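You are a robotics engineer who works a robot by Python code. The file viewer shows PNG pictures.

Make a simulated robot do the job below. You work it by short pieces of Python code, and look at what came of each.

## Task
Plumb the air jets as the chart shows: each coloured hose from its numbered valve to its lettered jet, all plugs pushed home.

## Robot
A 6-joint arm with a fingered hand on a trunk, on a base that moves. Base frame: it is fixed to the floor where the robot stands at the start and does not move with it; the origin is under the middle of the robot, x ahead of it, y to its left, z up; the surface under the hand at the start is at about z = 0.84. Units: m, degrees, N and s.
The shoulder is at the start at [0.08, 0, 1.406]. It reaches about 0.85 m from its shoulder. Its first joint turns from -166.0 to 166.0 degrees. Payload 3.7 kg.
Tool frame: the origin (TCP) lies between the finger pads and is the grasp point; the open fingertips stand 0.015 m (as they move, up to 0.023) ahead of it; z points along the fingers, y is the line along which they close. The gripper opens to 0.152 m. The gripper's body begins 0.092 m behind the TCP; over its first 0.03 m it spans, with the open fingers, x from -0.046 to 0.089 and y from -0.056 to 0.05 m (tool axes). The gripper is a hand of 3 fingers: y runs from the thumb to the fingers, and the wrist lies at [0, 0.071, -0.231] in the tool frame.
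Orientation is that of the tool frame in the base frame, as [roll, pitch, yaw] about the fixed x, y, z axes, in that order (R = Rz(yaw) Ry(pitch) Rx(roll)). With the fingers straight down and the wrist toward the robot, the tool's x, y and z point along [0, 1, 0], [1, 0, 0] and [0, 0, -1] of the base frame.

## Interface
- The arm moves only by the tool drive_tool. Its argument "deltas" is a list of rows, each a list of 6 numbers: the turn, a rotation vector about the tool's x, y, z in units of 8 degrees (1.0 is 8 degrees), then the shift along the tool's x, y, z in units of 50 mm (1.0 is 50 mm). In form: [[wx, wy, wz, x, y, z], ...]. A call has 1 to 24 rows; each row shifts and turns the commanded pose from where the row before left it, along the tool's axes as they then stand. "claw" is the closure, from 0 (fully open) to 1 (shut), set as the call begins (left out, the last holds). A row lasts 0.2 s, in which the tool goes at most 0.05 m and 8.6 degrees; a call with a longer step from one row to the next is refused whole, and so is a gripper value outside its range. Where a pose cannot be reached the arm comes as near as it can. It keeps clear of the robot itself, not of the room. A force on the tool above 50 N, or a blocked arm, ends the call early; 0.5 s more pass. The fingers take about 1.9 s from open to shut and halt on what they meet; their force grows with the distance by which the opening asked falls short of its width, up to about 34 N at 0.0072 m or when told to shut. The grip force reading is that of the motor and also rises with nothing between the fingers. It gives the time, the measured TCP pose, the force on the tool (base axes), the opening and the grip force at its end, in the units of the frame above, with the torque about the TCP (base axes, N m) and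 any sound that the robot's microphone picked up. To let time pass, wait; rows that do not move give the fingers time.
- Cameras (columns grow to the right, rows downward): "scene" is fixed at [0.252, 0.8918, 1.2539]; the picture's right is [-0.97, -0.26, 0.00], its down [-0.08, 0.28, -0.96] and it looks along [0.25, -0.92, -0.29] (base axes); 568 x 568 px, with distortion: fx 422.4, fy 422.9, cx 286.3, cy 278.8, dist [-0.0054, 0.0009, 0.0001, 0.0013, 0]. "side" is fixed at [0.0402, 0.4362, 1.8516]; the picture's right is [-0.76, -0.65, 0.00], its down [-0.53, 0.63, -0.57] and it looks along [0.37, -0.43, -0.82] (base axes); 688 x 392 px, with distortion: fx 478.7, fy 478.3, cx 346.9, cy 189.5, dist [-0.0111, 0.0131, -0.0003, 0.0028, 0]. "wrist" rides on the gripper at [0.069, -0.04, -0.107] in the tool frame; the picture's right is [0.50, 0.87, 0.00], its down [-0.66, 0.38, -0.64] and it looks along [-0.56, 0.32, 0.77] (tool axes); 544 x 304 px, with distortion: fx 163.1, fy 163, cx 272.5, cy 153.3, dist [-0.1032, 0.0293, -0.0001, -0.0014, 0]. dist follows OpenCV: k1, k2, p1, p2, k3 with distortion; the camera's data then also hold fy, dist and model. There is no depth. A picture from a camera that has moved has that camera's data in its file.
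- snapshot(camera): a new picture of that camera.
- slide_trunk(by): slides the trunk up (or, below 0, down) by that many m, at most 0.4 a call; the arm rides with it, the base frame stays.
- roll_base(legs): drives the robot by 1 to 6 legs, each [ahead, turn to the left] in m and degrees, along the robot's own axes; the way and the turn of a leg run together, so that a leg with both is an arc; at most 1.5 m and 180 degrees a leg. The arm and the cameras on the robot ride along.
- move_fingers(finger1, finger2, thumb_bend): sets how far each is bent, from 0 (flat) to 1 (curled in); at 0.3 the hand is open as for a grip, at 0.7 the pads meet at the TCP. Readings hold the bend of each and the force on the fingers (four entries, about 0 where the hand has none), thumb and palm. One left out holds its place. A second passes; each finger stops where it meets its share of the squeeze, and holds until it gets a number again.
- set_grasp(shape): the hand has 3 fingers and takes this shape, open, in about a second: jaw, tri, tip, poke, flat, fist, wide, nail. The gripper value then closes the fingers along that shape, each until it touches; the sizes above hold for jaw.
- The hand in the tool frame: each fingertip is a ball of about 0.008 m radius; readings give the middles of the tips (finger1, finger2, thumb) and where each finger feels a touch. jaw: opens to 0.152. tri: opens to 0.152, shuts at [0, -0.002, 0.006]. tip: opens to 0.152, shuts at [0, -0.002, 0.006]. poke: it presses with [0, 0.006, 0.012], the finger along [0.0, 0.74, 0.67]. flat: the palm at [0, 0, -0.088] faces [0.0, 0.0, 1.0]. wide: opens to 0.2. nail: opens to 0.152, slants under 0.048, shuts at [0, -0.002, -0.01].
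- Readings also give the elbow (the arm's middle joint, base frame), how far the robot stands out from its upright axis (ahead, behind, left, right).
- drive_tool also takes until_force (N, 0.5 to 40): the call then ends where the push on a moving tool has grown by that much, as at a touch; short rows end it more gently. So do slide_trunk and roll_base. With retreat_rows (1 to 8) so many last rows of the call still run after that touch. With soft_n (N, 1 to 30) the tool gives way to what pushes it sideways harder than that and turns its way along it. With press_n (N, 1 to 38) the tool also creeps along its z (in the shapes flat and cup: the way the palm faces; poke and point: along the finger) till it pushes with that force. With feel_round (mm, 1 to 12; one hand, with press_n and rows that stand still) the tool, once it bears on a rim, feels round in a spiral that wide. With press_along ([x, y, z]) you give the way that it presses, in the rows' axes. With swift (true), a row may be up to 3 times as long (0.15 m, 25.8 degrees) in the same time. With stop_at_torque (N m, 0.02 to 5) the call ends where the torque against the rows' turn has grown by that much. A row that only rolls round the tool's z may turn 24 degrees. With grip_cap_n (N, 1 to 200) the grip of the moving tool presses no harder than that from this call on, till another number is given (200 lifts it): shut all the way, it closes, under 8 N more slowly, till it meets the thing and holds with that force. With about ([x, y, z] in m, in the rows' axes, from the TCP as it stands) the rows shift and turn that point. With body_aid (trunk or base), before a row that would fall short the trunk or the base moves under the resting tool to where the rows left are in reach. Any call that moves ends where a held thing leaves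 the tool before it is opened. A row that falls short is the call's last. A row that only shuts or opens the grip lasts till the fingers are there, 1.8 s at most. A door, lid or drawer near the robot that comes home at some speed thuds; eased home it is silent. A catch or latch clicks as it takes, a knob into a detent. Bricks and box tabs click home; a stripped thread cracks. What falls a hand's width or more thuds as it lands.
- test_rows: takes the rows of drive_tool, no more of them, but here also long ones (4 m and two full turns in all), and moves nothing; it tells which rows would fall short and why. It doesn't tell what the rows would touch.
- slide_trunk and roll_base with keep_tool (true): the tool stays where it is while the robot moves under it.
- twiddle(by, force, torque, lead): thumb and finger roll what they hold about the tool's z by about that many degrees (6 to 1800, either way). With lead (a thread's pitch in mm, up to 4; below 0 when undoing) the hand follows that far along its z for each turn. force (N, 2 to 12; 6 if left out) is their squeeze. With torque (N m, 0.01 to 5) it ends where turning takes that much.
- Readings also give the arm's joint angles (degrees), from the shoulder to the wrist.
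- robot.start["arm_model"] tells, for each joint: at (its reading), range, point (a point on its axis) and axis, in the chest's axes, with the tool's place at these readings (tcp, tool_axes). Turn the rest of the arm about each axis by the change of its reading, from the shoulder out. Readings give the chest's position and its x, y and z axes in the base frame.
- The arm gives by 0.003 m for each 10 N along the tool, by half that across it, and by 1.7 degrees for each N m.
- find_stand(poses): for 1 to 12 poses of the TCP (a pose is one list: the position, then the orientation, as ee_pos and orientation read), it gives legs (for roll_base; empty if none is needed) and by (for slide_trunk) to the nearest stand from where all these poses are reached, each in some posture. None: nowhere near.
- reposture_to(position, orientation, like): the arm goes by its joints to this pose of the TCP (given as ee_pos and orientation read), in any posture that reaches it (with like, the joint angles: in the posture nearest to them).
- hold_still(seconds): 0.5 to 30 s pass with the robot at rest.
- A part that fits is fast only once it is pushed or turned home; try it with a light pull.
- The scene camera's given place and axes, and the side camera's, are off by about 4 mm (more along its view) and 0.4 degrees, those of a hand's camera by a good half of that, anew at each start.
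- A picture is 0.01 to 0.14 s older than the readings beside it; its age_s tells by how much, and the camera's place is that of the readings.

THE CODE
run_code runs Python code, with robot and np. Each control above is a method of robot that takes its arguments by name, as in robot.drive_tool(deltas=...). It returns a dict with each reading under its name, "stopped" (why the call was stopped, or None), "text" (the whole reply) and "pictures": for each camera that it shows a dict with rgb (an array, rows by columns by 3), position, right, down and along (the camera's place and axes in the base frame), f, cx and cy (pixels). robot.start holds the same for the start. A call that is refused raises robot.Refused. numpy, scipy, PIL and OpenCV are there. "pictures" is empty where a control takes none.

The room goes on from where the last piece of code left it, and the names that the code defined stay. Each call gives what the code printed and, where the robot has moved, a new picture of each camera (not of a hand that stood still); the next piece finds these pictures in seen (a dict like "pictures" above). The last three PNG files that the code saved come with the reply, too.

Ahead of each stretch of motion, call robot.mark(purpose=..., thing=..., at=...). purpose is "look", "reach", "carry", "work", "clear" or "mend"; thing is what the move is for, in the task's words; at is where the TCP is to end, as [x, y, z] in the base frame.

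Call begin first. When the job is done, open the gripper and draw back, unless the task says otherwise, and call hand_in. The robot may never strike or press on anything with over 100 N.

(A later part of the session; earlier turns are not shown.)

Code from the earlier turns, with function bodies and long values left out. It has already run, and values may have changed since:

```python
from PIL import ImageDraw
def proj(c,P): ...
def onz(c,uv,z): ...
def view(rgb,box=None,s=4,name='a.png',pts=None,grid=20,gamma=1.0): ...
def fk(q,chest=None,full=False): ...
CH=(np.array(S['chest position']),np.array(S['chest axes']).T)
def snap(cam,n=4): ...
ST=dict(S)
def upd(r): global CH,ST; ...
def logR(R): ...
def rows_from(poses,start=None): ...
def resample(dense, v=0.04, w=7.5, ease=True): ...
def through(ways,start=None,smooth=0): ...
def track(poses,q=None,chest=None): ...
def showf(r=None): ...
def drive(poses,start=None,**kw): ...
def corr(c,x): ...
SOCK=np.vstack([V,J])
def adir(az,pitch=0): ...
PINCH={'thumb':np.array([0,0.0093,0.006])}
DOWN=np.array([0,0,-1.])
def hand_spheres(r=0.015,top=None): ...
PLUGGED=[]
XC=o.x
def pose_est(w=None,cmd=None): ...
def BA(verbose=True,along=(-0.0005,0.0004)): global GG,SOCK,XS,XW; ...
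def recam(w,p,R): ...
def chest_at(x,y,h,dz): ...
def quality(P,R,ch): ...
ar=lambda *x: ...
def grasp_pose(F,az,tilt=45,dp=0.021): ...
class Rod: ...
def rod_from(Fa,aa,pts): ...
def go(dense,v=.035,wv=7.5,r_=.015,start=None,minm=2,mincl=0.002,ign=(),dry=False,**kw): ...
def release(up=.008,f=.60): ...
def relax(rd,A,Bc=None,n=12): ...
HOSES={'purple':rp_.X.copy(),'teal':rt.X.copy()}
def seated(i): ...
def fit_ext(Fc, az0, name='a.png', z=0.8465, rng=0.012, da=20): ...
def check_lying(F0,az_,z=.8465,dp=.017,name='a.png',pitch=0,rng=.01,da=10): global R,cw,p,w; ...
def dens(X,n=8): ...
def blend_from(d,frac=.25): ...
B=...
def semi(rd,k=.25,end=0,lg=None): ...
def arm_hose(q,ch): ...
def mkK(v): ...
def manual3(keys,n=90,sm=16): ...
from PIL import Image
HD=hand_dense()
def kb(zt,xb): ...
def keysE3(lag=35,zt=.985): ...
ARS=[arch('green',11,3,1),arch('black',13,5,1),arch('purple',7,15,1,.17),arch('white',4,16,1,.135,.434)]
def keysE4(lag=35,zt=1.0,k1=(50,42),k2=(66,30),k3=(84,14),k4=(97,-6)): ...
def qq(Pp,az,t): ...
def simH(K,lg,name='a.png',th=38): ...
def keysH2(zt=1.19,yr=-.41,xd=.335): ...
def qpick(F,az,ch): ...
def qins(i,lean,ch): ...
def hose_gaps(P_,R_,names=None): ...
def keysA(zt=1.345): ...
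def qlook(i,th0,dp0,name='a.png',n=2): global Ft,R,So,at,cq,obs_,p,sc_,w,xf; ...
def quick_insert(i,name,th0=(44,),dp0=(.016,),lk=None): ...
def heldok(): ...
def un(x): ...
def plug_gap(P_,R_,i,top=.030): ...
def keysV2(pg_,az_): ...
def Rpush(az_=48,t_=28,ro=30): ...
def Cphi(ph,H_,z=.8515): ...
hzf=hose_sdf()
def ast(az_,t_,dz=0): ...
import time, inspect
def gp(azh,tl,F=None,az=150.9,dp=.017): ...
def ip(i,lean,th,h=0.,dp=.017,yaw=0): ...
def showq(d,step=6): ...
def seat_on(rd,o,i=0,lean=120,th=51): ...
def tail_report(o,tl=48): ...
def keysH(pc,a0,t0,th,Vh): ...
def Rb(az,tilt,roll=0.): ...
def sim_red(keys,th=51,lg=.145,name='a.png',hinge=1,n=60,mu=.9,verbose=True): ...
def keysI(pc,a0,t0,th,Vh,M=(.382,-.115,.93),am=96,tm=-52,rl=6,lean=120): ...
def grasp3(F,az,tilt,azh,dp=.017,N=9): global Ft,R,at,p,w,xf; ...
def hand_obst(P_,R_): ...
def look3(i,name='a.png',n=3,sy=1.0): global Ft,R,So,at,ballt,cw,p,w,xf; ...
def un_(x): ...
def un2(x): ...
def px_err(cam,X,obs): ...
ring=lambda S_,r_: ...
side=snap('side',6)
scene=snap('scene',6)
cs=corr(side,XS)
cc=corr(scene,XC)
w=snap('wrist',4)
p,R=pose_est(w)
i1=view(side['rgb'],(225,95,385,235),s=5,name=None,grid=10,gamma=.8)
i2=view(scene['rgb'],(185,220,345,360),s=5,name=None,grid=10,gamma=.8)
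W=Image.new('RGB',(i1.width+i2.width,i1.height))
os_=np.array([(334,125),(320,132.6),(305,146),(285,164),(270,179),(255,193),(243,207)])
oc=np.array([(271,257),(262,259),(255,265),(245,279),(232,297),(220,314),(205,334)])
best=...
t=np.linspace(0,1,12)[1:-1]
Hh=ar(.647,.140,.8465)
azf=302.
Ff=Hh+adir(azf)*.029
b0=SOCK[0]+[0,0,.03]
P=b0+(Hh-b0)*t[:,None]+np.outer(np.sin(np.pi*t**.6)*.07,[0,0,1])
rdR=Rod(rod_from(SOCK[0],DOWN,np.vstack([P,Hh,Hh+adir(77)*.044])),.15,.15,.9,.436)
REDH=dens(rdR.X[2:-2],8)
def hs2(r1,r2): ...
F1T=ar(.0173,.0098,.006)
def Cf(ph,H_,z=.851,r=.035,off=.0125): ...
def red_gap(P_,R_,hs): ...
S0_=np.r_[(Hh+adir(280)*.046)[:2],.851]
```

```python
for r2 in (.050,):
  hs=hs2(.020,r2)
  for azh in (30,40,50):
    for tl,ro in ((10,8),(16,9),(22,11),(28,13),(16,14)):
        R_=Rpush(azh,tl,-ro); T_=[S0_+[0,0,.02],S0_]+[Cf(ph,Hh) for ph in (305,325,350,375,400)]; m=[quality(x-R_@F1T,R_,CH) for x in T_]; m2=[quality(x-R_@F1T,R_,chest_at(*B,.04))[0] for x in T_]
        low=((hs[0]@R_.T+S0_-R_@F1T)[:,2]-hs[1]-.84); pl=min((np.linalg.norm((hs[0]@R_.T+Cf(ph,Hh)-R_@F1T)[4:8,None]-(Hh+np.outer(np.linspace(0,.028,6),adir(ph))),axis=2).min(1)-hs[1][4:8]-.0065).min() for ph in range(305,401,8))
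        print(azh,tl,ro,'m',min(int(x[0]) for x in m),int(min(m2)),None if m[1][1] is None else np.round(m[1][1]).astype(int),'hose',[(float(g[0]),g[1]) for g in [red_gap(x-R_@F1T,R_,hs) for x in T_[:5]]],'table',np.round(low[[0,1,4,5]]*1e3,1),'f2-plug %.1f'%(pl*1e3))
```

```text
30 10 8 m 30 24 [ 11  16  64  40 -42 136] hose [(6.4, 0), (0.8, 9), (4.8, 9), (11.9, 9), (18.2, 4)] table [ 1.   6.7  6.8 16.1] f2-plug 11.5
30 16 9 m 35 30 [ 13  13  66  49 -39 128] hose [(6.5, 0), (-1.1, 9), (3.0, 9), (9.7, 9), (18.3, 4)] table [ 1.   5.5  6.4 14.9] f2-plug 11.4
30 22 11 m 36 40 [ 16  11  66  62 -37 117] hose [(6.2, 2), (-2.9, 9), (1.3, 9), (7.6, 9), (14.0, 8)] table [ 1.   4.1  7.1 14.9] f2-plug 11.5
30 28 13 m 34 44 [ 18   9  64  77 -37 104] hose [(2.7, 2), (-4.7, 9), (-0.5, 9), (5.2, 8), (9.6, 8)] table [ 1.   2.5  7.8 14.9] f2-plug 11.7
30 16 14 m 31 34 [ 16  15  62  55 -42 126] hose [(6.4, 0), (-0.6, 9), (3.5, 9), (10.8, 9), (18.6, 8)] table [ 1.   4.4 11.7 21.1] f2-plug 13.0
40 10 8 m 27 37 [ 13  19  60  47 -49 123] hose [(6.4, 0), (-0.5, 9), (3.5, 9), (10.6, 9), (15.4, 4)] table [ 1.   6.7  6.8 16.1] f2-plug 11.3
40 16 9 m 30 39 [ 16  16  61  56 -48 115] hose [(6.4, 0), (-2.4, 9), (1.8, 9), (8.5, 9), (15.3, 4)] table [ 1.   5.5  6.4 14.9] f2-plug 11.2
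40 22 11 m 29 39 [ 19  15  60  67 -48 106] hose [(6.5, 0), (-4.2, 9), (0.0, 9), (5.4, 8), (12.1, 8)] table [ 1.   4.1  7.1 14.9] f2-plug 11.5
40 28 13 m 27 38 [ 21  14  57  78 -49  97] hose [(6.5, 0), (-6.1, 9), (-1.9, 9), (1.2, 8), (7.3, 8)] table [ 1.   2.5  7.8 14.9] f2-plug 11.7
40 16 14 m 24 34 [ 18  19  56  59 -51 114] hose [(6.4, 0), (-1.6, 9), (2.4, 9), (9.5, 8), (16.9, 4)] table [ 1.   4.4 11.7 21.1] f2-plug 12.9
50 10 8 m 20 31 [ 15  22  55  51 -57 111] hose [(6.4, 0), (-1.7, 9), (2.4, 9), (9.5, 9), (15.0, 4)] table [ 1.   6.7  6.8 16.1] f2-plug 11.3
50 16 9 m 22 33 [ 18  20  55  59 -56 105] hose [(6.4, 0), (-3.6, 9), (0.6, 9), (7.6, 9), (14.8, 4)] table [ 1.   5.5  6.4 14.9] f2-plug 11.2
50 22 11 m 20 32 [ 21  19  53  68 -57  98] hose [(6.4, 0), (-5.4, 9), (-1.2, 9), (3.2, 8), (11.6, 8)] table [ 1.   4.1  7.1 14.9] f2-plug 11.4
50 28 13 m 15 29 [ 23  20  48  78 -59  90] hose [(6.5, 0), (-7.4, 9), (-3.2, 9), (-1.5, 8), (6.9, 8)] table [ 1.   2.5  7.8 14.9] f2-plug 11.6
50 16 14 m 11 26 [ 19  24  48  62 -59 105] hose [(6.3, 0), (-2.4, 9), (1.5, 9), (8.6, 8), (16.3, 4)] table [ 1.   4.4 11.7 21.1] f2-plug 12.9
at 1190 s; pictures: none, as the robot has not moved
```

```python
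Rn=Rb(35,14,9); S0_=np.r_[(Hh+adir(282)*.046)[:2],.8515]; Pn=S0_+[0,0,.028]-Rn@F1T
p,R=pose_est(); c0=p+R@PINCH['thumb']; pcn=Pn+Rn@PINCH['thumb']
print(np.round(np.degrees(logR(Rb(115,-47,0).T@R)),1),np.round(np.degrees(logR(Rb(120,-47,-9).T@R)),1))
K=[(c0,115,-47,0),(c0+[-.002,.004,.012],115,-47,0),(c0+[-.018,.030,.022],114,-46,0),(ar(.50,-.12,.935),102,-38,2),(ar(.515,.0,.945),75,-18,5),(ar(.59,.09,.935),45,5,8),(pcn+[-.005,.002,.025],35,14,9),(pcn,35,14,9)]
d=blend_from(manual3(K,110,7),.3); hs=hs2(.022,.027)
print([float(red_gap(*x,hs)[0]) for x in d[::4]]); print([red_gap(*x,hs)[1] for x in d[::4]]); print('plug V1',[plug_gap(*x,0) for x in d[:14]]); print([hose_gaps(*x) for x in d[::3] if hose_gaps(*x)])
showq(d,10); ps=go(d,.035,7.5,ign=('plugs','valve'),dry=True)
Q=track(d); fa=[]
for q_ in Q[::4]:
    pts=fk(q_,CH,True)[2]; Fa=np.linspace(pts[2],pts[4],10); fa.append(round(float((np.linalg.norm(Fa[:,None]-REDH,axis=2).min(1)-.05).min()),3))
print(min(fa))
```

```text
[-0.4  4.   5. ] [-1.1 -5.8  1.8]
[-3.1, -5.4, -3.4, -0.5, 0.1, 4.8, 12.5, 21.6, 30.2, 32.8, 33.6, 35.5, 38.3, 41.9, 45.9, 49.4, 47.1, 43.2, 39.4, 36.8, 35.3, 35.1, 34.2, 28.6, 23.6, 21.6, 19.0, 11.6]
[3, 19, 18, 2, 2, 2, 2, 2, 2, 2, 2, 2, 2, 17, 17, 16, 16, 1, 1, 1, 1, 1, 1, 1, 1, 1, 1, 0]
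plug V1 [-4.3, -5.0, -5.3, -5.1, -3.9, -2.3, 0.1, 3.3, 6.8, 10.6, 14.5, 18.4, 22.5, 26.5]
[{'yellow': (7, [0.489, -0.211, 0.956], [-36, 21, -76])}, {'yellow': (5, [0.491, -0.213, 0.957], [-38, 22, -65])}, {'yellow': (5, [0.489, -0.211, 0.956], [-39, 23, -53])}, {'yellow': (6, [0.485, -0.208, 0.955], [-41, 24, -42])}, {'yellow': (7, [0.481, -0.205, 0.954], [-42, 24, -34])}]
[[38, 4, 84, 0, -79, 42], [34, 1, 94, -1, -87, 48], [28, 0, 99, -1, -97, 58], [22, 0, 104, 1, -105, 69], [19, 3, 103, 7, -110, 83], [17, 7, 101, 16, -110, 98], [15, 9, 100, 23, -107, 112], [16, 11, 96, 30, -98, 122], [16, 11, 93, 35, -86, 130], [15, 11, 90, 37, -72, 137], [14, 12, 82, 40, -58, 137]]
rows 18 margin 4.5 step 10.6 q3min 71 {'table': (0.0308, 17, 0), 'valve': (0.0122, 0, 4), 'plugs': (-0.0024, 0, 0)} qend [ 14.  14.  71.  45. -49. 131.]
0.102
at 1192 s; pictures: scene, wrist, side
```

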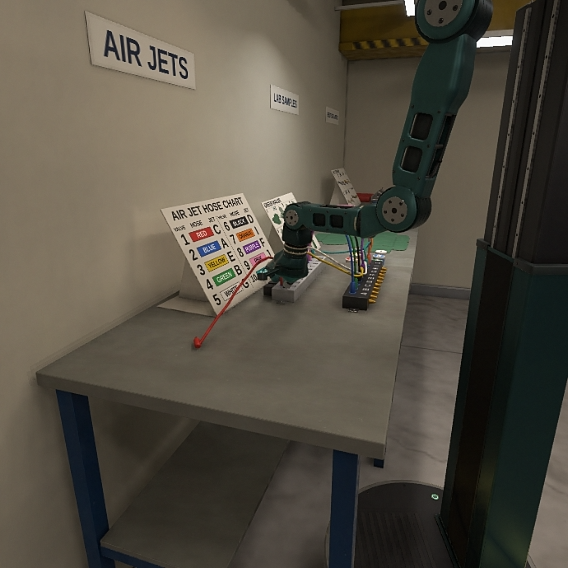

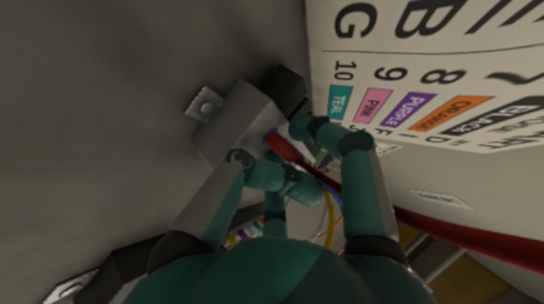

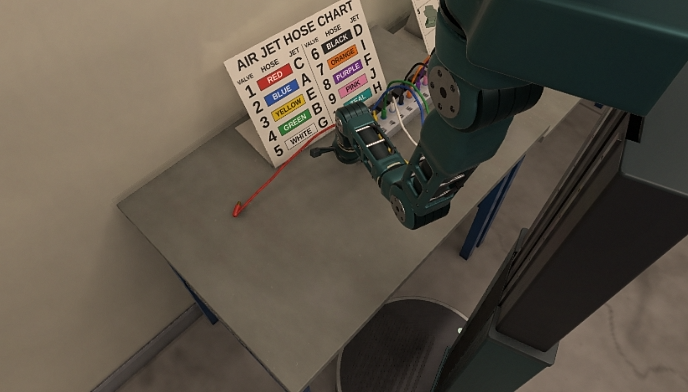

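```python
ps=[(p+[0,0,.006],R)]+resample(d[3:14],.012,5,ease=False)+resample(d[13:],.035,7.5)
print(len(ps),robot.test_rows(deltas=rows_from(ps,(p,R)))['text'][:60])
robot.mark(purpose='reach',thing='free plug of the red hose',at=[float(v) for v in Pn])
r=drive(ps,start=(p,R))
r=upd(robot.move_fingers(finger1=.645,finger2=.485)); showf()
side=snap('side',6); cs=corr(side,XS)
Ff,azf=check_lying(Ff,302,name='a.png',rng=.014,da=20); Hh=Ff-adir(azf)*.029; print('hinge',np.round(Hh,4))
```

```text
21 every row is in reach
fingertips at the last pose, as now be
t 1197.2 stop None pos [0.654, 0.1148, 0.891] rpy [-165.7, 9.7, -54.9] F [-0.4, -0.8, 0.1] w 0.0371 ff 0.1 q [13.8, 13.9, 0.0, 71.7, 45.6, -49.1, 131.1] chest [0.1179, -0.0072, 1.4703]
bend [0.64, 0.48, 1.0] forces [0.1, 0.0, 0.1, 0.0, 0.0, 0.1] tips [[0.0171, 0.0098, 0.007], [-0.0431, 0.0246, 0.0058], [0.0009, 0.0298, -0.04]] {}
plug [0.6712 0.1263 0.8465] az 304.0 score 0.68 | hand az 32.5; tips behind front 15.3, side -36.6, above axis 35.5 mm
hinge [0.6549 0.1504 0.8465]
at 1198 s; pictures: scene, wrist, side, a.png
```

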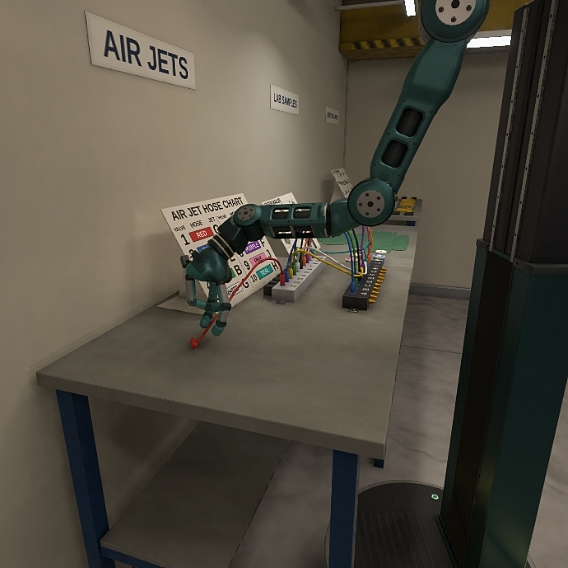

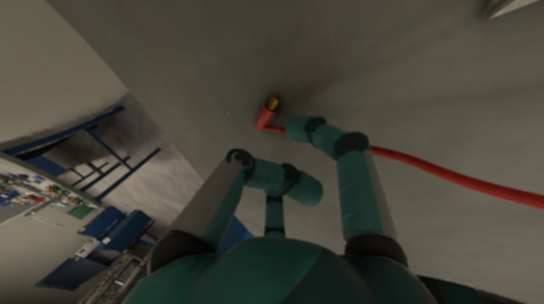

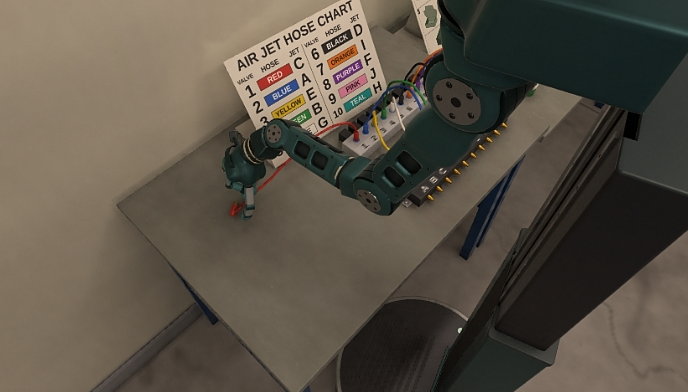

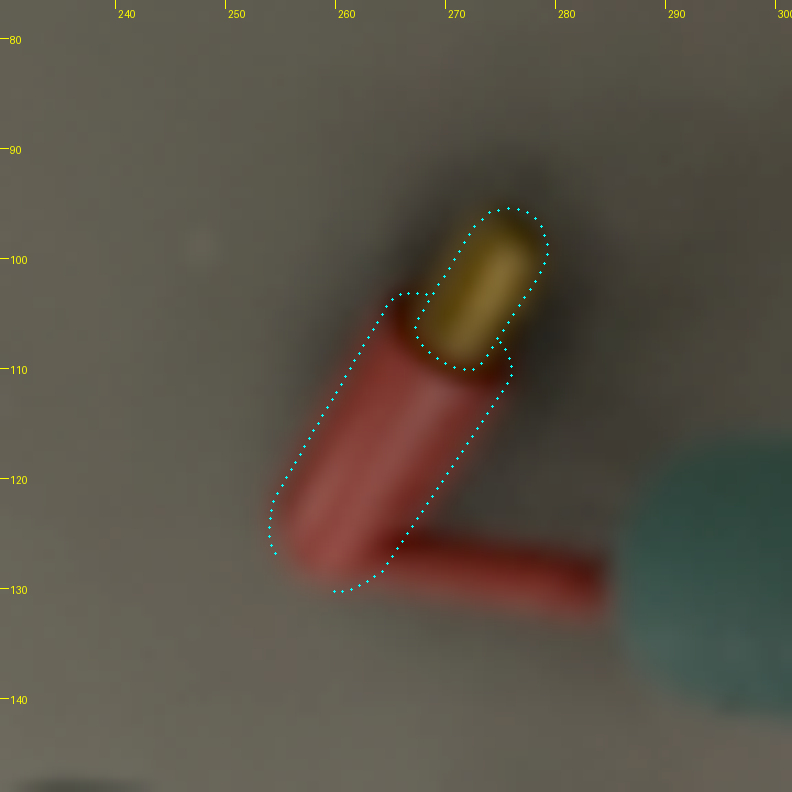

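```python
REDH=REDH+(Hh-ar(.647,.140,.8465))*np.linspace(0,1,len(REDH))[:,None]; hs=hs2(.020,.050); F1T=np.array(ST['fingertips'][0])*.5+ar(.0173,.0098,.006)*.5
S0_=np.r_[(Hh+adir(284)*.046)[:2],.8515]; Rn=Rb(35,14,9)
dn=through([(S0_+[0,0,.014]-Rn@F1T,Rn),(S0_+[0,0,.001]-Rn@F1T,Rn)],start=(p,R),smooth=3)
for ph in np.arange(308,409,5.):
    u=np.clip((ph-335)/73,0,1); Rk=Rb(35+7*u,14+10*u,9+3*u); dn.append((Cf(ph,Hh,.851)-Rk@F1T,Rk))
print([float(red_gap(*x,hs)[0]) for x in dn[::2]],min(((hs[0]@x[1].T+x[0])[:,2]-hs[1]-.84).min() for x in dn))
robot.mark(purpose='mend',thing='swing the folded free plug of the red hose round',at=[float(v) for v in dn[-1][0]])
r=go(dn,.008,4,start=(p,R),ign=('table',),until_force=4); showf()
Ff,azf=check_lying(Hh+adir(48)*.029,48,name='a.png',rng=.014,da=24); print('hinge',np.round(Ff-adir(azf)*.029,4))
```

```text
[3.1, 6.6, 7.8, 4.7, 8.0, 12.0, 14.9, 15.8, 18.7, 21.2, 22.5, 23.5, 24.4, 21.7] 0.0014482935500456096
rows 14 margin 41.4 step 4.7 q3min 45 {'table': (0.0027, 5, 0)} qend [  9.  23.  46.  75. -39. 100.]
t 1202.6 stop None pos [0.6828, 0.1827, 0.8631] rpy [-155.9, 12.1, -47.7] F [-0.1, 0.7, 0.0] w 0.0383 ff 0.1 q [9.4, 23.2, 0.0, 45.0, 76.3, -39.5, 99.2] chest [0.1181, -0.007, 1.4703]
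bend [0.64, 0.48, 1.0] forces [0.0, 0.0, 0.1, 0.1, 0.0, 0.0] tips [[0.0171, 0.0098, 0.007], [-0.0431, 0.0246, 0.0058], [0.0009, 0.0298, -0.04]] {}
plug [0.6749 0.1727 0.8465] az 44.0 score 0.52 | hand az 36.9; tips behind front 0.8, side 17.0, above axis 6.9 mm
hinge [0.6541 0.1525 0.8465]
at 1203 s; pictures: scene, wrist, side, a.png
```

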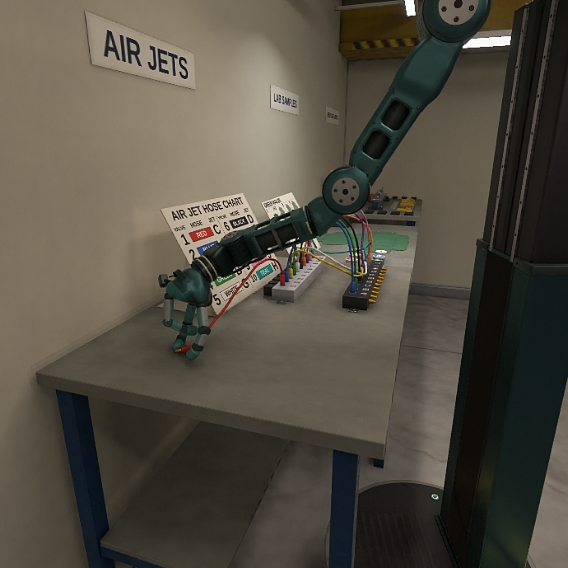

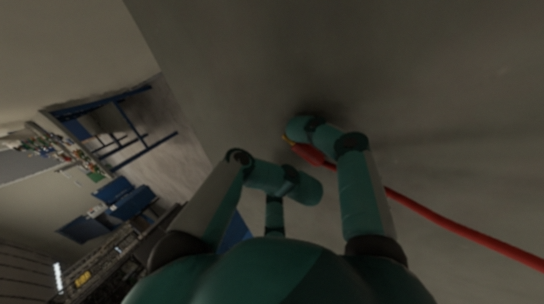

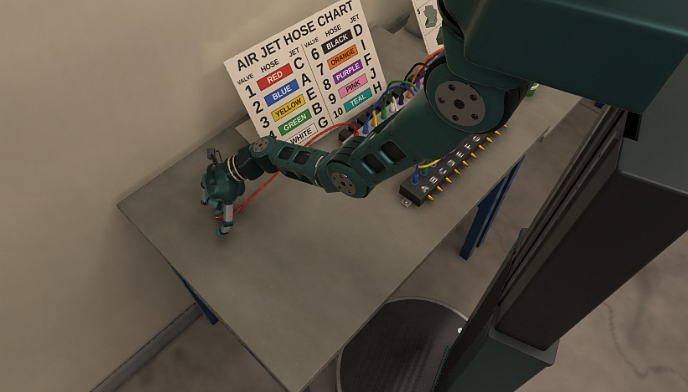

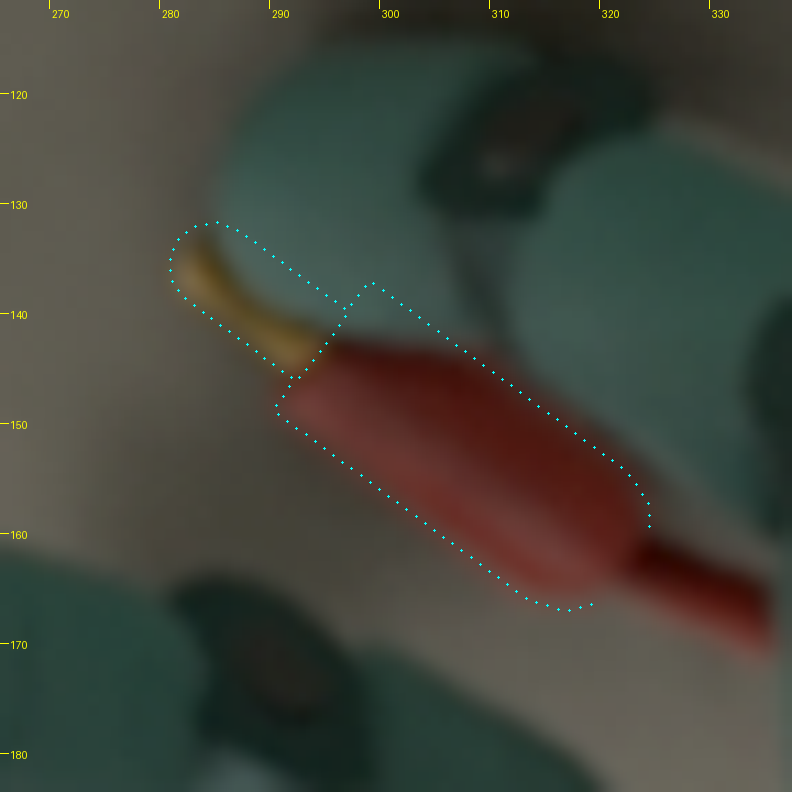

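```python
side=snap('side',8); scene=snap('scene',8); cs=corr(side,XS); cc=corr(scene,XC)
def draw_hoses(cam,box,s,extra=()):
    im=view(cam['rgb'],box,s,None,grid=10,gamma=.65); dr=ImageDraw.Draw(im)
    for n,X in list(HOSES.items())+list(extra):
        if n in('blue','green','yellow','white','black','red'):
            for u in proj(cam,dens(X,2)): x_=(u[0]+.5-box[0])*s; y_=(u[1]+.5-box[1])*s; dr.ellipse([x_-1.5,y_-1.5,x_+1.5,y_+1.5],fill={'blue':(0,255,255),'green':(0,255,0),'yellow':(255,255,0),'white':(255,255,255),'black':(255,0,255),'red':(255,128,128)}[n])
    return im
draw_hoses(cc,(265,210,400,315),10).save('a.png'); draw_hoses(cs,(340,70,470,210),8).save('b.png')
print({k:np.round(v,3).tolist() for k,v in HOSES.items() if k in('yellow','white')}); print(np.round(SOCK[10:15],4))
```

```text
{'white': [[0.554, -0.367, 0.86], [0.554, -0.367, 0.882], [0.554, -0.367, 0.904], [0.552, -0.364, 0.924], [0.541, -0.35, 0.938], [0.531, -0.337, 0.952], [0.52, -0.324, 0.966], [0.506, -0.31, 0.974], [0.49, -0.296, 0.977], [0.472, -0.282, 0.977], [0.454, -0.271, 0.974], [0.434, -0.264, 0.968], [0.414, -0.263, 0.959], [0.397, -0.271, 0.948], [0.381, -0.282, 0.938], [0.367, -0.295, 0.927], [0.353, -0.309, 0.918], [0.339, -0.324, 0.919], [0.34, -0.346, 0.913], [0.342, -0.367, 0.907], [0.344, -0.388, 0.901], [0.348, -0.409, 0.902], [0.353, -0.43, 0.904], [0.353, -0.43, 0.882], [0.353, -0.43, 0.86]], 'yellow': [[0.558, -0.294, 0.86], [0.558, -0.294, 0.882], [0.558, -0.294, 0.903], [0.556, -0.291, 0.924], [0.549, -0.279, 0.94], [0.539, -0.265, 0.95], [0.526, -0.249, 0.955], [0.512, -0.233, 0.96], [0.497, -0.218, 0.959], [0.481, -0.205, 0.954], [0.464, -0.196, 0.945], [0.446, -0.192, 0.935], [0.428, -0.194, 0.925], [0.41, -0.201, 0.914], [0.395, -0.211, 0.904], [0.379, -0.224,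 0.9], [0.363, -0.237, 0.903], [0.353, -0.254, 0.905], [0.349, -0.275, 0.904], [0.348, -0.297, 0.903], [0.351, -0.318, 0.904], [0.354, -0.339, 0.905], [0.357, -0.357, 0.903], [0.357, -0.357, 0.882], [0.357, -0.357, 0.86]]}
[[ 0.3639 -0.2104  0.8753]
 [ 0.3621 -0.2471  0.8753]
 [ 0.3603 -0.2837  0.8753]
 [ 0.3584 -0.3204  0.8753]
 [ 0.3566 -0.357   0.8753]]
at 1203 s; pictures: a.png, b.png
```

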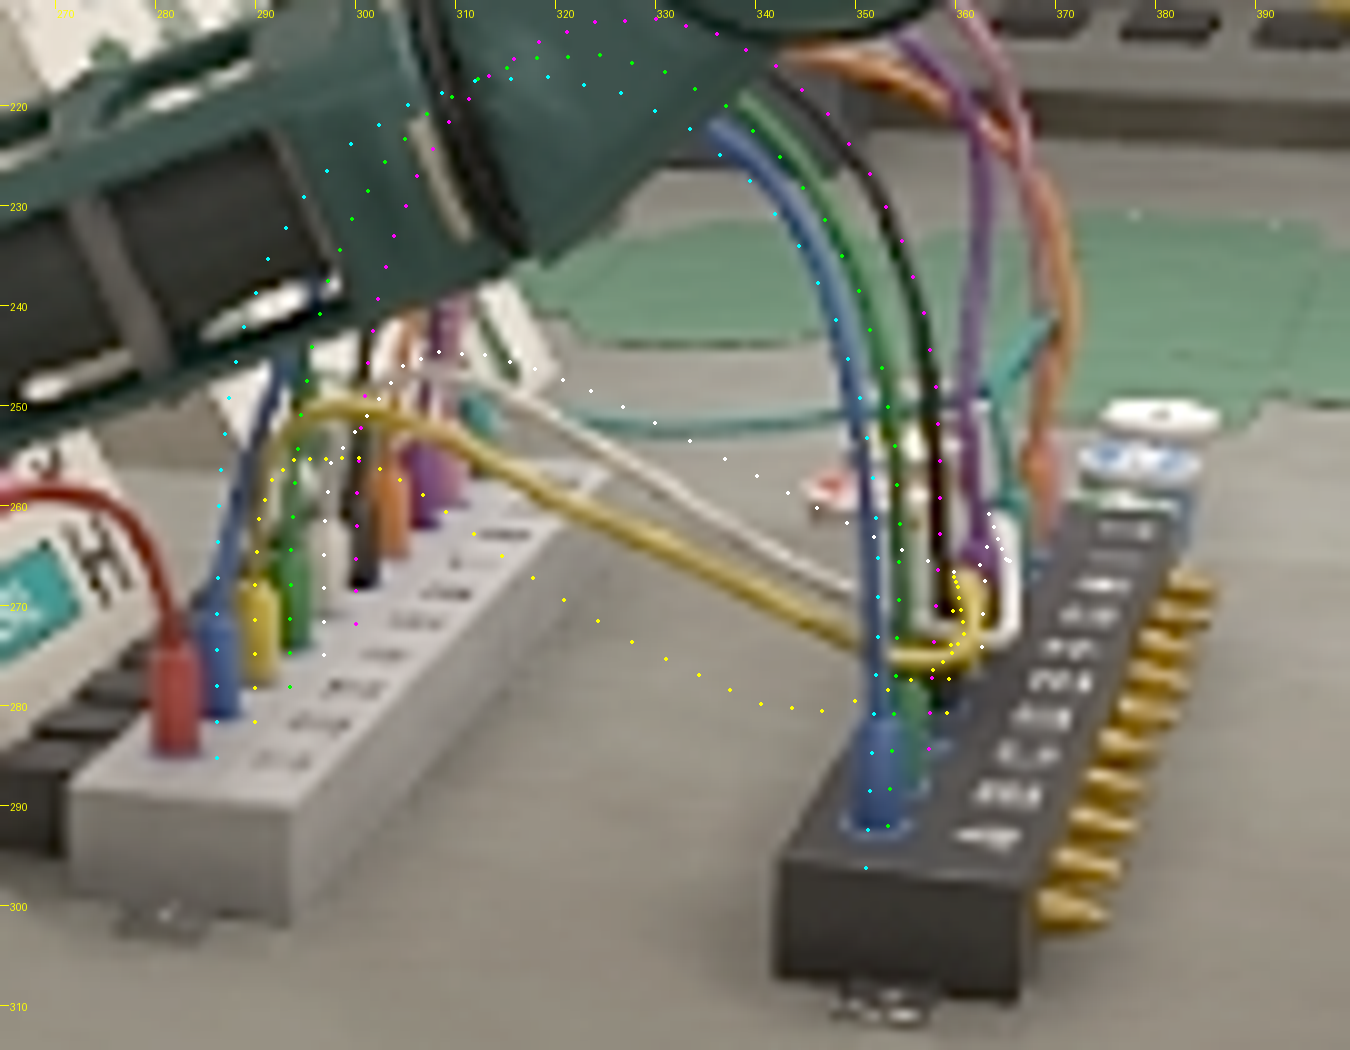

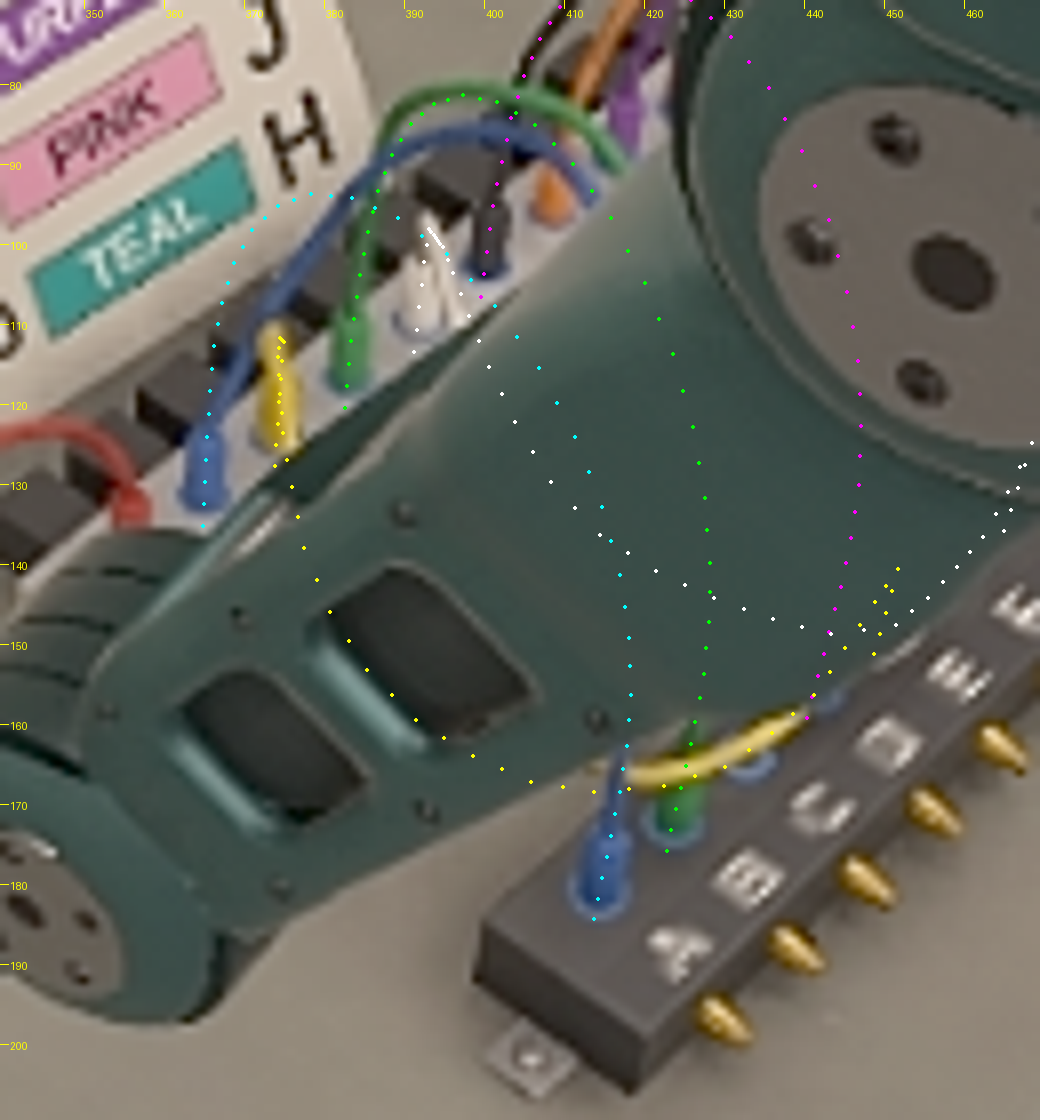

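```python
for a in ARS: print(np.round(a[1][0],3),np.round(a[2][0],3),'k start/end',np.round(a[0].k[[1,-2]]/a[0].k[2],3),'lg %.3f'%a[0].EI**(1/3))
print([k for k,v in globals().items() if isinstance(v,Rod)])
print(np.round(HOSES['black'][2:10],3).tolist()); print(np.round(HOSES['green'][2:10],3).tolist()); print(np.round(HOSES['blue'][[2,5,8,12,16,19,22]],3).tolist())
def topview(P_,R_,Xs,name=None,c=None,S_=4000,sz=700):
    c=SOCK[12] if c is None else c; W=Image.new('RGB',(sz*2,sz),'white'); dr=ImageDraw.Draw(W); C_=HD[0]@R_.T+P_
    v1=lambda P:(sz/2-(P[1]-c[1])*S_,sz/2-(P[0]-c[0])*S_); v2=lambda P:(sz*1.5-(P[1]-c[1])*S_,sz*.92-(P[2]-c[2])*S_)
    for v in (v1,v2):
        for k in np.argsort(-HD[1]):
            u=v(C_[k]); r_=HD[1][k]*S_
            if abs(u[0]-(sz/2 if v is v1 else sz*1.5))<sz/2: dr.ellipse([u[0]-r_,u[1]-r_,u[0]+r_,u[1]+r_],outline=(0,150,150) if HD[1][k]<.02 else (200,220,220))
        for s in SOCK[10:16]:
            u=v(s); r_=.0065*S_
            if v is v1: dr.ellipse([u[0]-r_,u[1]-r_,u[0]+r_,u[1]+r_],outline='black',width=2)
            else: dr.rectangle([u[0]-r_,u[1]-.03*S_,u[0]+r_,u[1]],outline='black',width=2)
        for n,X in Xs.items():
            X=dens(X,4); X=X[(X[:,0]<.44)&(abs(X[:,1]-c[1])<sz/2/S_)]
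            for x in X: u=v(x); dr.ellipse([u[0]-5,u[1]-5,u[0]+5,u[1]+5],fill={'white':'gray','yellow':'gold'}.get(n,n))
    if name: W.save(name)
    return W
for nm,ln in (('a.png',226),('b.png',205),('c.png',250)): topview(*ip(12,ln,40,0,.0185),{k:v for k,v in HOSES.items() if k in('black','green','white','yellow','blue','purple')},nm)
```

```text
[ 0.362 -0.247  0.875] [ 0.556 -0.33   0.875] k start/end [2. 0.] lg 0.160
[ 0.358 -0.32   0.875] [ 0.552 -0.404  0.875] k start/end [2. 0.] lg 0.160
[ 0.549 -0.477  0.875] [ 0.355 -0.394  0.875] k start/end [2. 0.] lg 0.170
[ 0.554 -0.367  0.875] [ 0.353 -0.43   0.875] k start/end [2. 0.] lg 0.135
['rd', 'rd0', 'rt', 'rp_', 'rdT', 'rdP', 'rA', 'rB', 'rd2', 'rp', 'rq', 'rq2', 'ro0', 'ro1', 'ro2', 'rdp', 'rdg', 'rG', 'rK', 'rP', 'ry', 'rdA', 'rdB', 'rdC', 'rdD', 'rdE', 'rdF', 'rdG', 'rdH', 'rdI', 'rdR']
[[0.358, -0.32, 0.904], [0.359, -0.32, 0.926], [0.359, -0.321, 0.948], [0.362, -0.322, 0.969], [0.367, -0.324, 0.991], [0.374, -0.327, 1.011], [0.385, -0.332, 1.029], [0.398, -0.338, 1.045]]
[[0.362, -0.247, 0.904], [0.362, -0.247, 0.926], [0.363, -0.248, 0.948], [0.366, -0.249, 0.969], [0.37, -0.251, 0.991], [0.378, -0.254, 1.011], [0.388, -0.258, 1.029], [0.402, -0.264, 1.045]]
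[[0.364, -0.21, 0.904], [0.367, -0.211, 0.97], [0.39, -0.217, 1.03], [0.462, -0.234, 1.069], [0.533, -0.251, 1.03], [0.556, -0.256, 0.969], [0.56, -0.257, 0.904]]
at 1203 s; pictures: a.png, b.png, c.png
```

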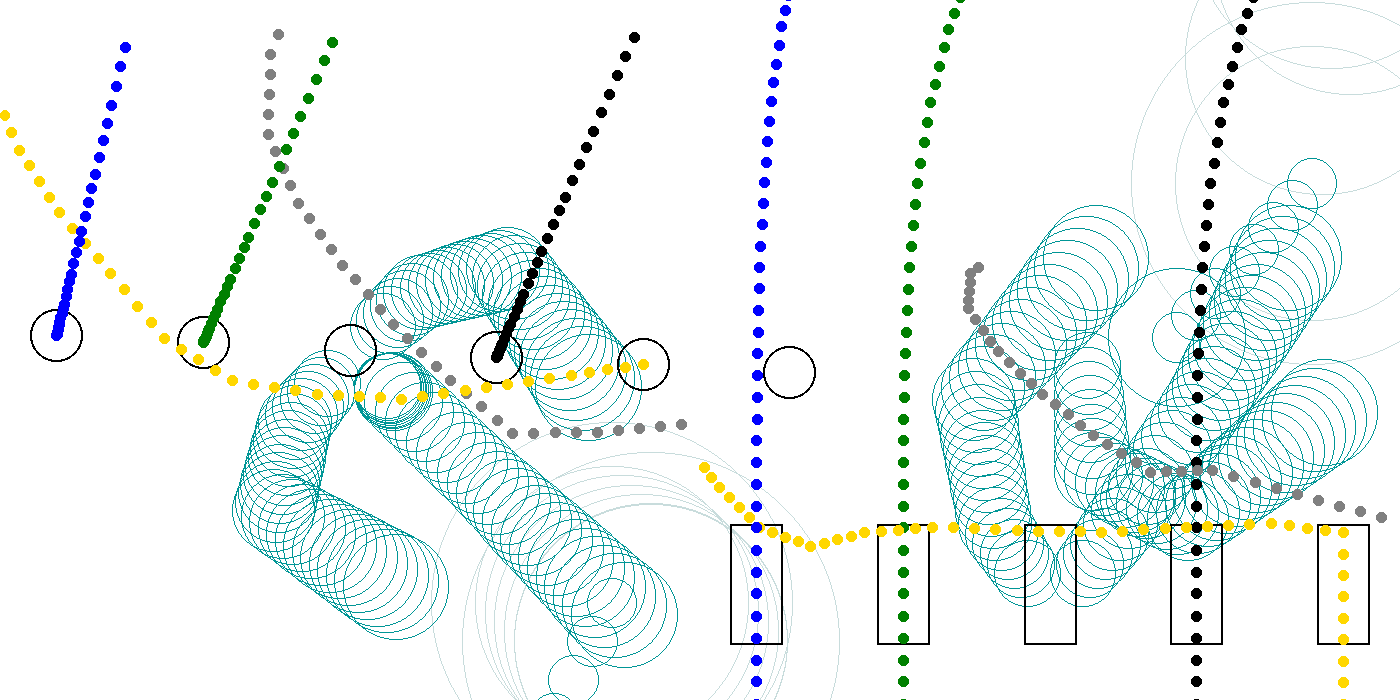

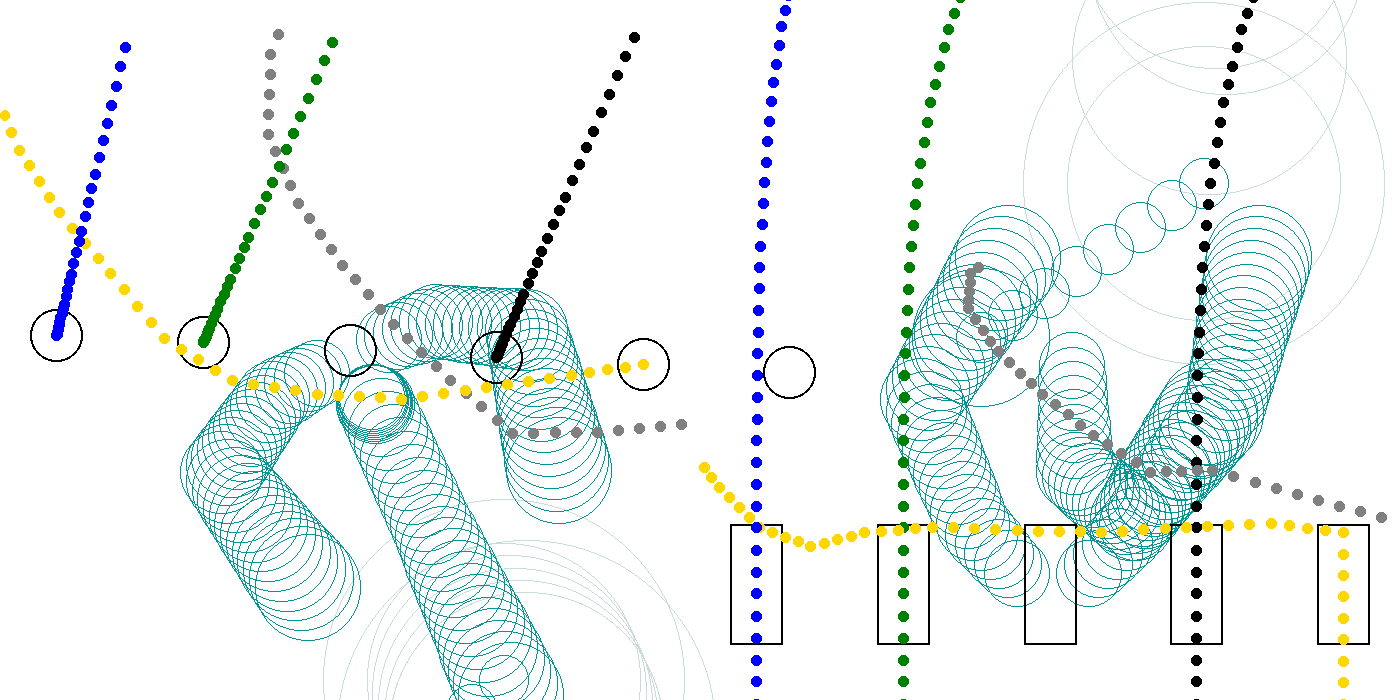

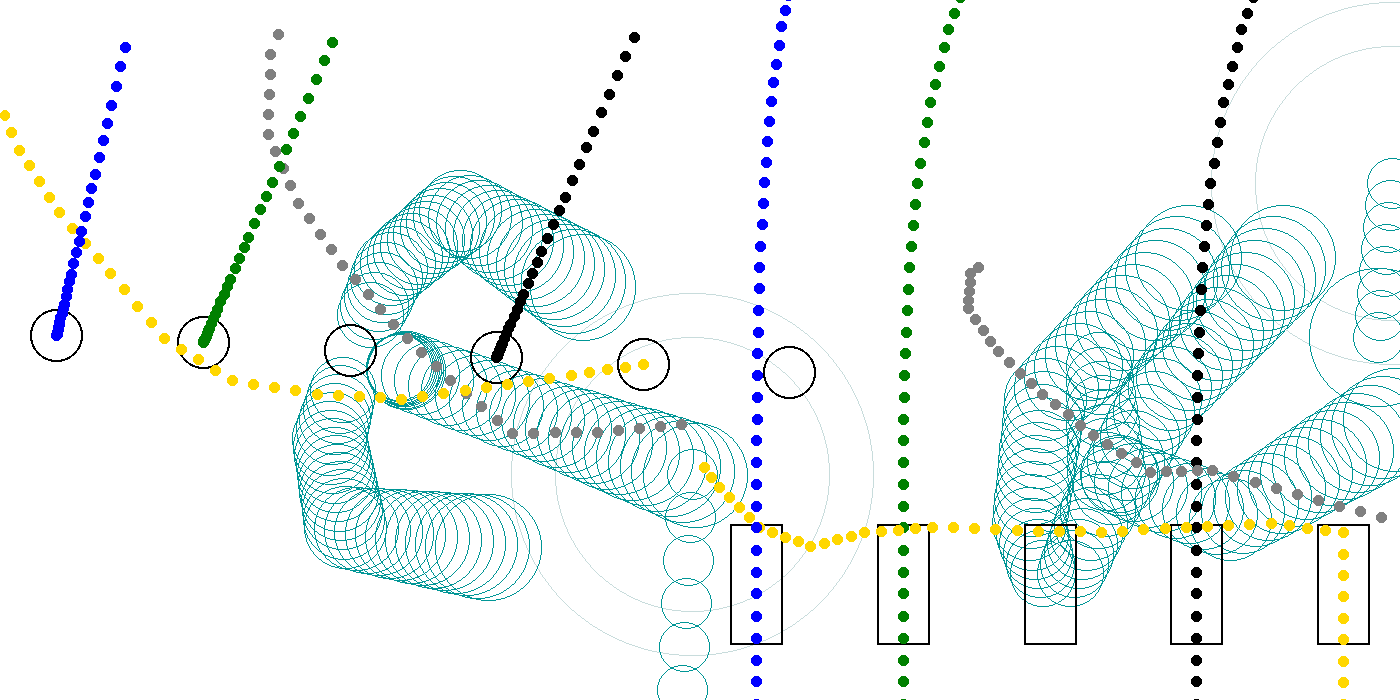

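```python
def gaps_c(P_,R_):
    C_=HD[0]@R_.T+P_; o={}
    for n in ('green','black','yellow','white'):
        X=dens(HOSES[n],8); X=X[X[:,0]<.42]; D=np.linalg.norm(C_[:,None]-X,axis=2)-HD[1][:,None]-.003; k=np.unravel_index(D.argmin(),D.shape); o[n]=(round(float(D.min()*1000),1),int(round((X[k[1],2]-.8753)*1000)))
    return o
for th in (40,47,54,60):
  for dp in (.0165,.020):
    for lean in (178,187,196):
        P_,R_=ip(12,lean,th,0,dp); qq=quality(P_,R_,CH); q2=quality(*ip(12,lean,th,.045,dp),CH)
        print(th,dp,lean,'m',int(qq[0]),int(q2[0]),'B',plug_gap(P_,R_,11),'D',plug_gap(P_,R_,13),'jet',hand_obst(P_,R_).get('jet',(99,))[0],gaps_c(P_,R_))
topview(*ip(12,187,52,0,.019),{k:v for k,v in HOSES.items() if k in('black','green','white','yellow','blue','purple')},'a.png')
```

```text
40 0.0165 178 m 20 10 B -1.5 D -1.8 jet 7.4 {'green': (-2.6, 43), 'black': (-3.6, 43), 'yellow': (-6.4, 29), 'white': (-9.5, 43)}
40 0.0165 187 m 20 11 B 0.8 D -2.5 jet 7.4 {'green': (2.2, 37), 'black': (-8.7, 45), 'yellow': (-9.6, 29), 'white': (-5.2, 43)}
40 0.0165 196 m 21 11 B 3.5 D -1.7 jet 7.4 {'green': (6.4, 34), 'black': (-10.8, 51), 'yellow': (-11.1, 29), 'white': (-1.5, 43)}
40 0.02 178 m 19 9 B 0.2 D 0.0 jet 10.9 {'green': (-2.6, 48), 'black': (-3.6, 48), 'yellow': (-5.0, 29), 'white': (-9.7, 43)}
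40 0.02 187 m 20 10 B 1.9 D -0.5 jet 10.9 {'green': (2.2, 40), 'black': (-8.9, 51), 'yellow': (-7.8, 29), 'white': (-5.9, 43)}
40 0.02 196 m 20 11 B 4.4 D 0.4 jet 10.9 {'green': (6.4, 37), 'black': (-11.2, 54), 'yellow': (-10.5, 29), 'white': (-2.4, 44)}
47 0.0165 178 m 24 14 B -1.1 D -1.5 jet 7.2 {'green': (-0.1, 40), 'black': (-1.1, 40), 'yellow': (-8.2, 29), 'white': (-11.4, 43)}
47 0.0165 187 m 24 14 B 1.6 D -3.0 jet 7.2 {'green': (4.2, 34), 'black': (-6.0, 43), 'yellow': (-10.7, 29), 'white': (-7.1, 43)}
47 0.0165 196 m 23 14 B 4.5 D -3.1 jet 7.2 {'green': (7.9, 26), 'black': (-11.4, 45), 'yellow': (-10.2, 29), 'white': (-2.7, 43)}
47 0.02 178 m 23 14 B 0.4 D 0.1 jet 10.7 {'green': (-0.1, 43), 'black': (-1.1, 43), 'yellow': (-6.4, 29), 'white': (-11.6, 43)}
47 0.02 187 m 23 13 B 2.5 D -1.0 jet 10.7 {'green': (4.2, 37), 'black': (-6.0, 45), 'yellow': (-9.1, 29), 'white': (-7.5, 43)}
47 0.02 196 m 23 13 B 5.3 D -0.8 jet 10.7 {'green': (7.9, 32), 'black': (-11.2, 48), 'yellow': (-11.3, 29), 'white': (-3.5, 43)}
54 0.0165 178 m 28 18 B -0.6 D -1.1 jet 7.0 {'green': (1.7, 32), 'black': (0.9, 34), 'yellow': (-9.9, 29), 'white': (-10.5, 43)}
54 0.0165 187 m 26 17 B 2.4 D -3.3 jet 7.0 {'green': (5.6, 29), 'black': (-3.8, 37), 'yellow': (-10.4, 29), 'white': (-9.1, 43)}
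54 0.0165 196 m 25 16 B 5.5 D -4.4 jet 6.9 {'green': (8.9, 26), 'black': (-8.8, 40), 'yellow': (-9.2, 29), 'white': (-4.1, 43)}
54 0.02 178 m 27 17 B 0.6 D 0.2 jet 10.5 {'green': (1.8, 37), 'black': (0.9, 40), 'yellow': (-7.8, 29), 'white': (-10.5, 43)}
54 0.02 187 m 26 16 B 3.1 D -1.5 jet 10.4 {'green': (5.6, 34), 'black': (-3.7, 43), 'yellow': (-10.4, 29), 'white': (-9.1, 43)}
54 0.02 196 m 25 15 B 6.1 D -1.9 jet 10.4 {'green': (9.0, 32), 'black': (-8.7, 45), 'yellow': (-10.8, 29), 'white': (-4.7, 43)}
60 0.0165 178 m 30 21 B -0.1 D -0.7 jet 1.9 {'green': (2.9, 32), 'black': (2.1, 32), 'yellow': (-11.2, 29), 'white': (-8.1, 43)}
60 0.0165 187 m 28 19 B 3.0 D -3.4 jet 1.8 {'green': (6.5, 26), 'black': (-2.3, 34), 'yellow': (-9.6, 29), 'white': (-10.9, 43)}
60 0.0165 196 m 27 17 B 6.3 D -5.3 jet 1.7 {'green': (9.8, 26), 'black': (-7.1, 37), 'yellow': (-8.2, 29), 'white': (-5.3, 43)}
60 0.02 178 m 30 20 B 0.8 D 0.4 jet 5.3 {'green': (2.9, 34), 'black': (2.1, 34), 'yellow': (-8.9, 29), 'white': (-8.6, 43)}
60 0.02 187 m 28 18 B 3.6 D -1.8 jet 5.2 {'green': (6.5, 29), 'black': (-2.3, 37), 'yellow': (-11.2, 29), 'white': (-10.9, 43)}
60 0.02 196 m 26 16 B 6.8 D -2.9 jet 5.2 {'green': (9.8, 29), 'black': (-7.2, 40), 'yellow': (-9.9, 29), 'white': (-5.8, 43)}
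at 1203 s; pictures: a.png
```

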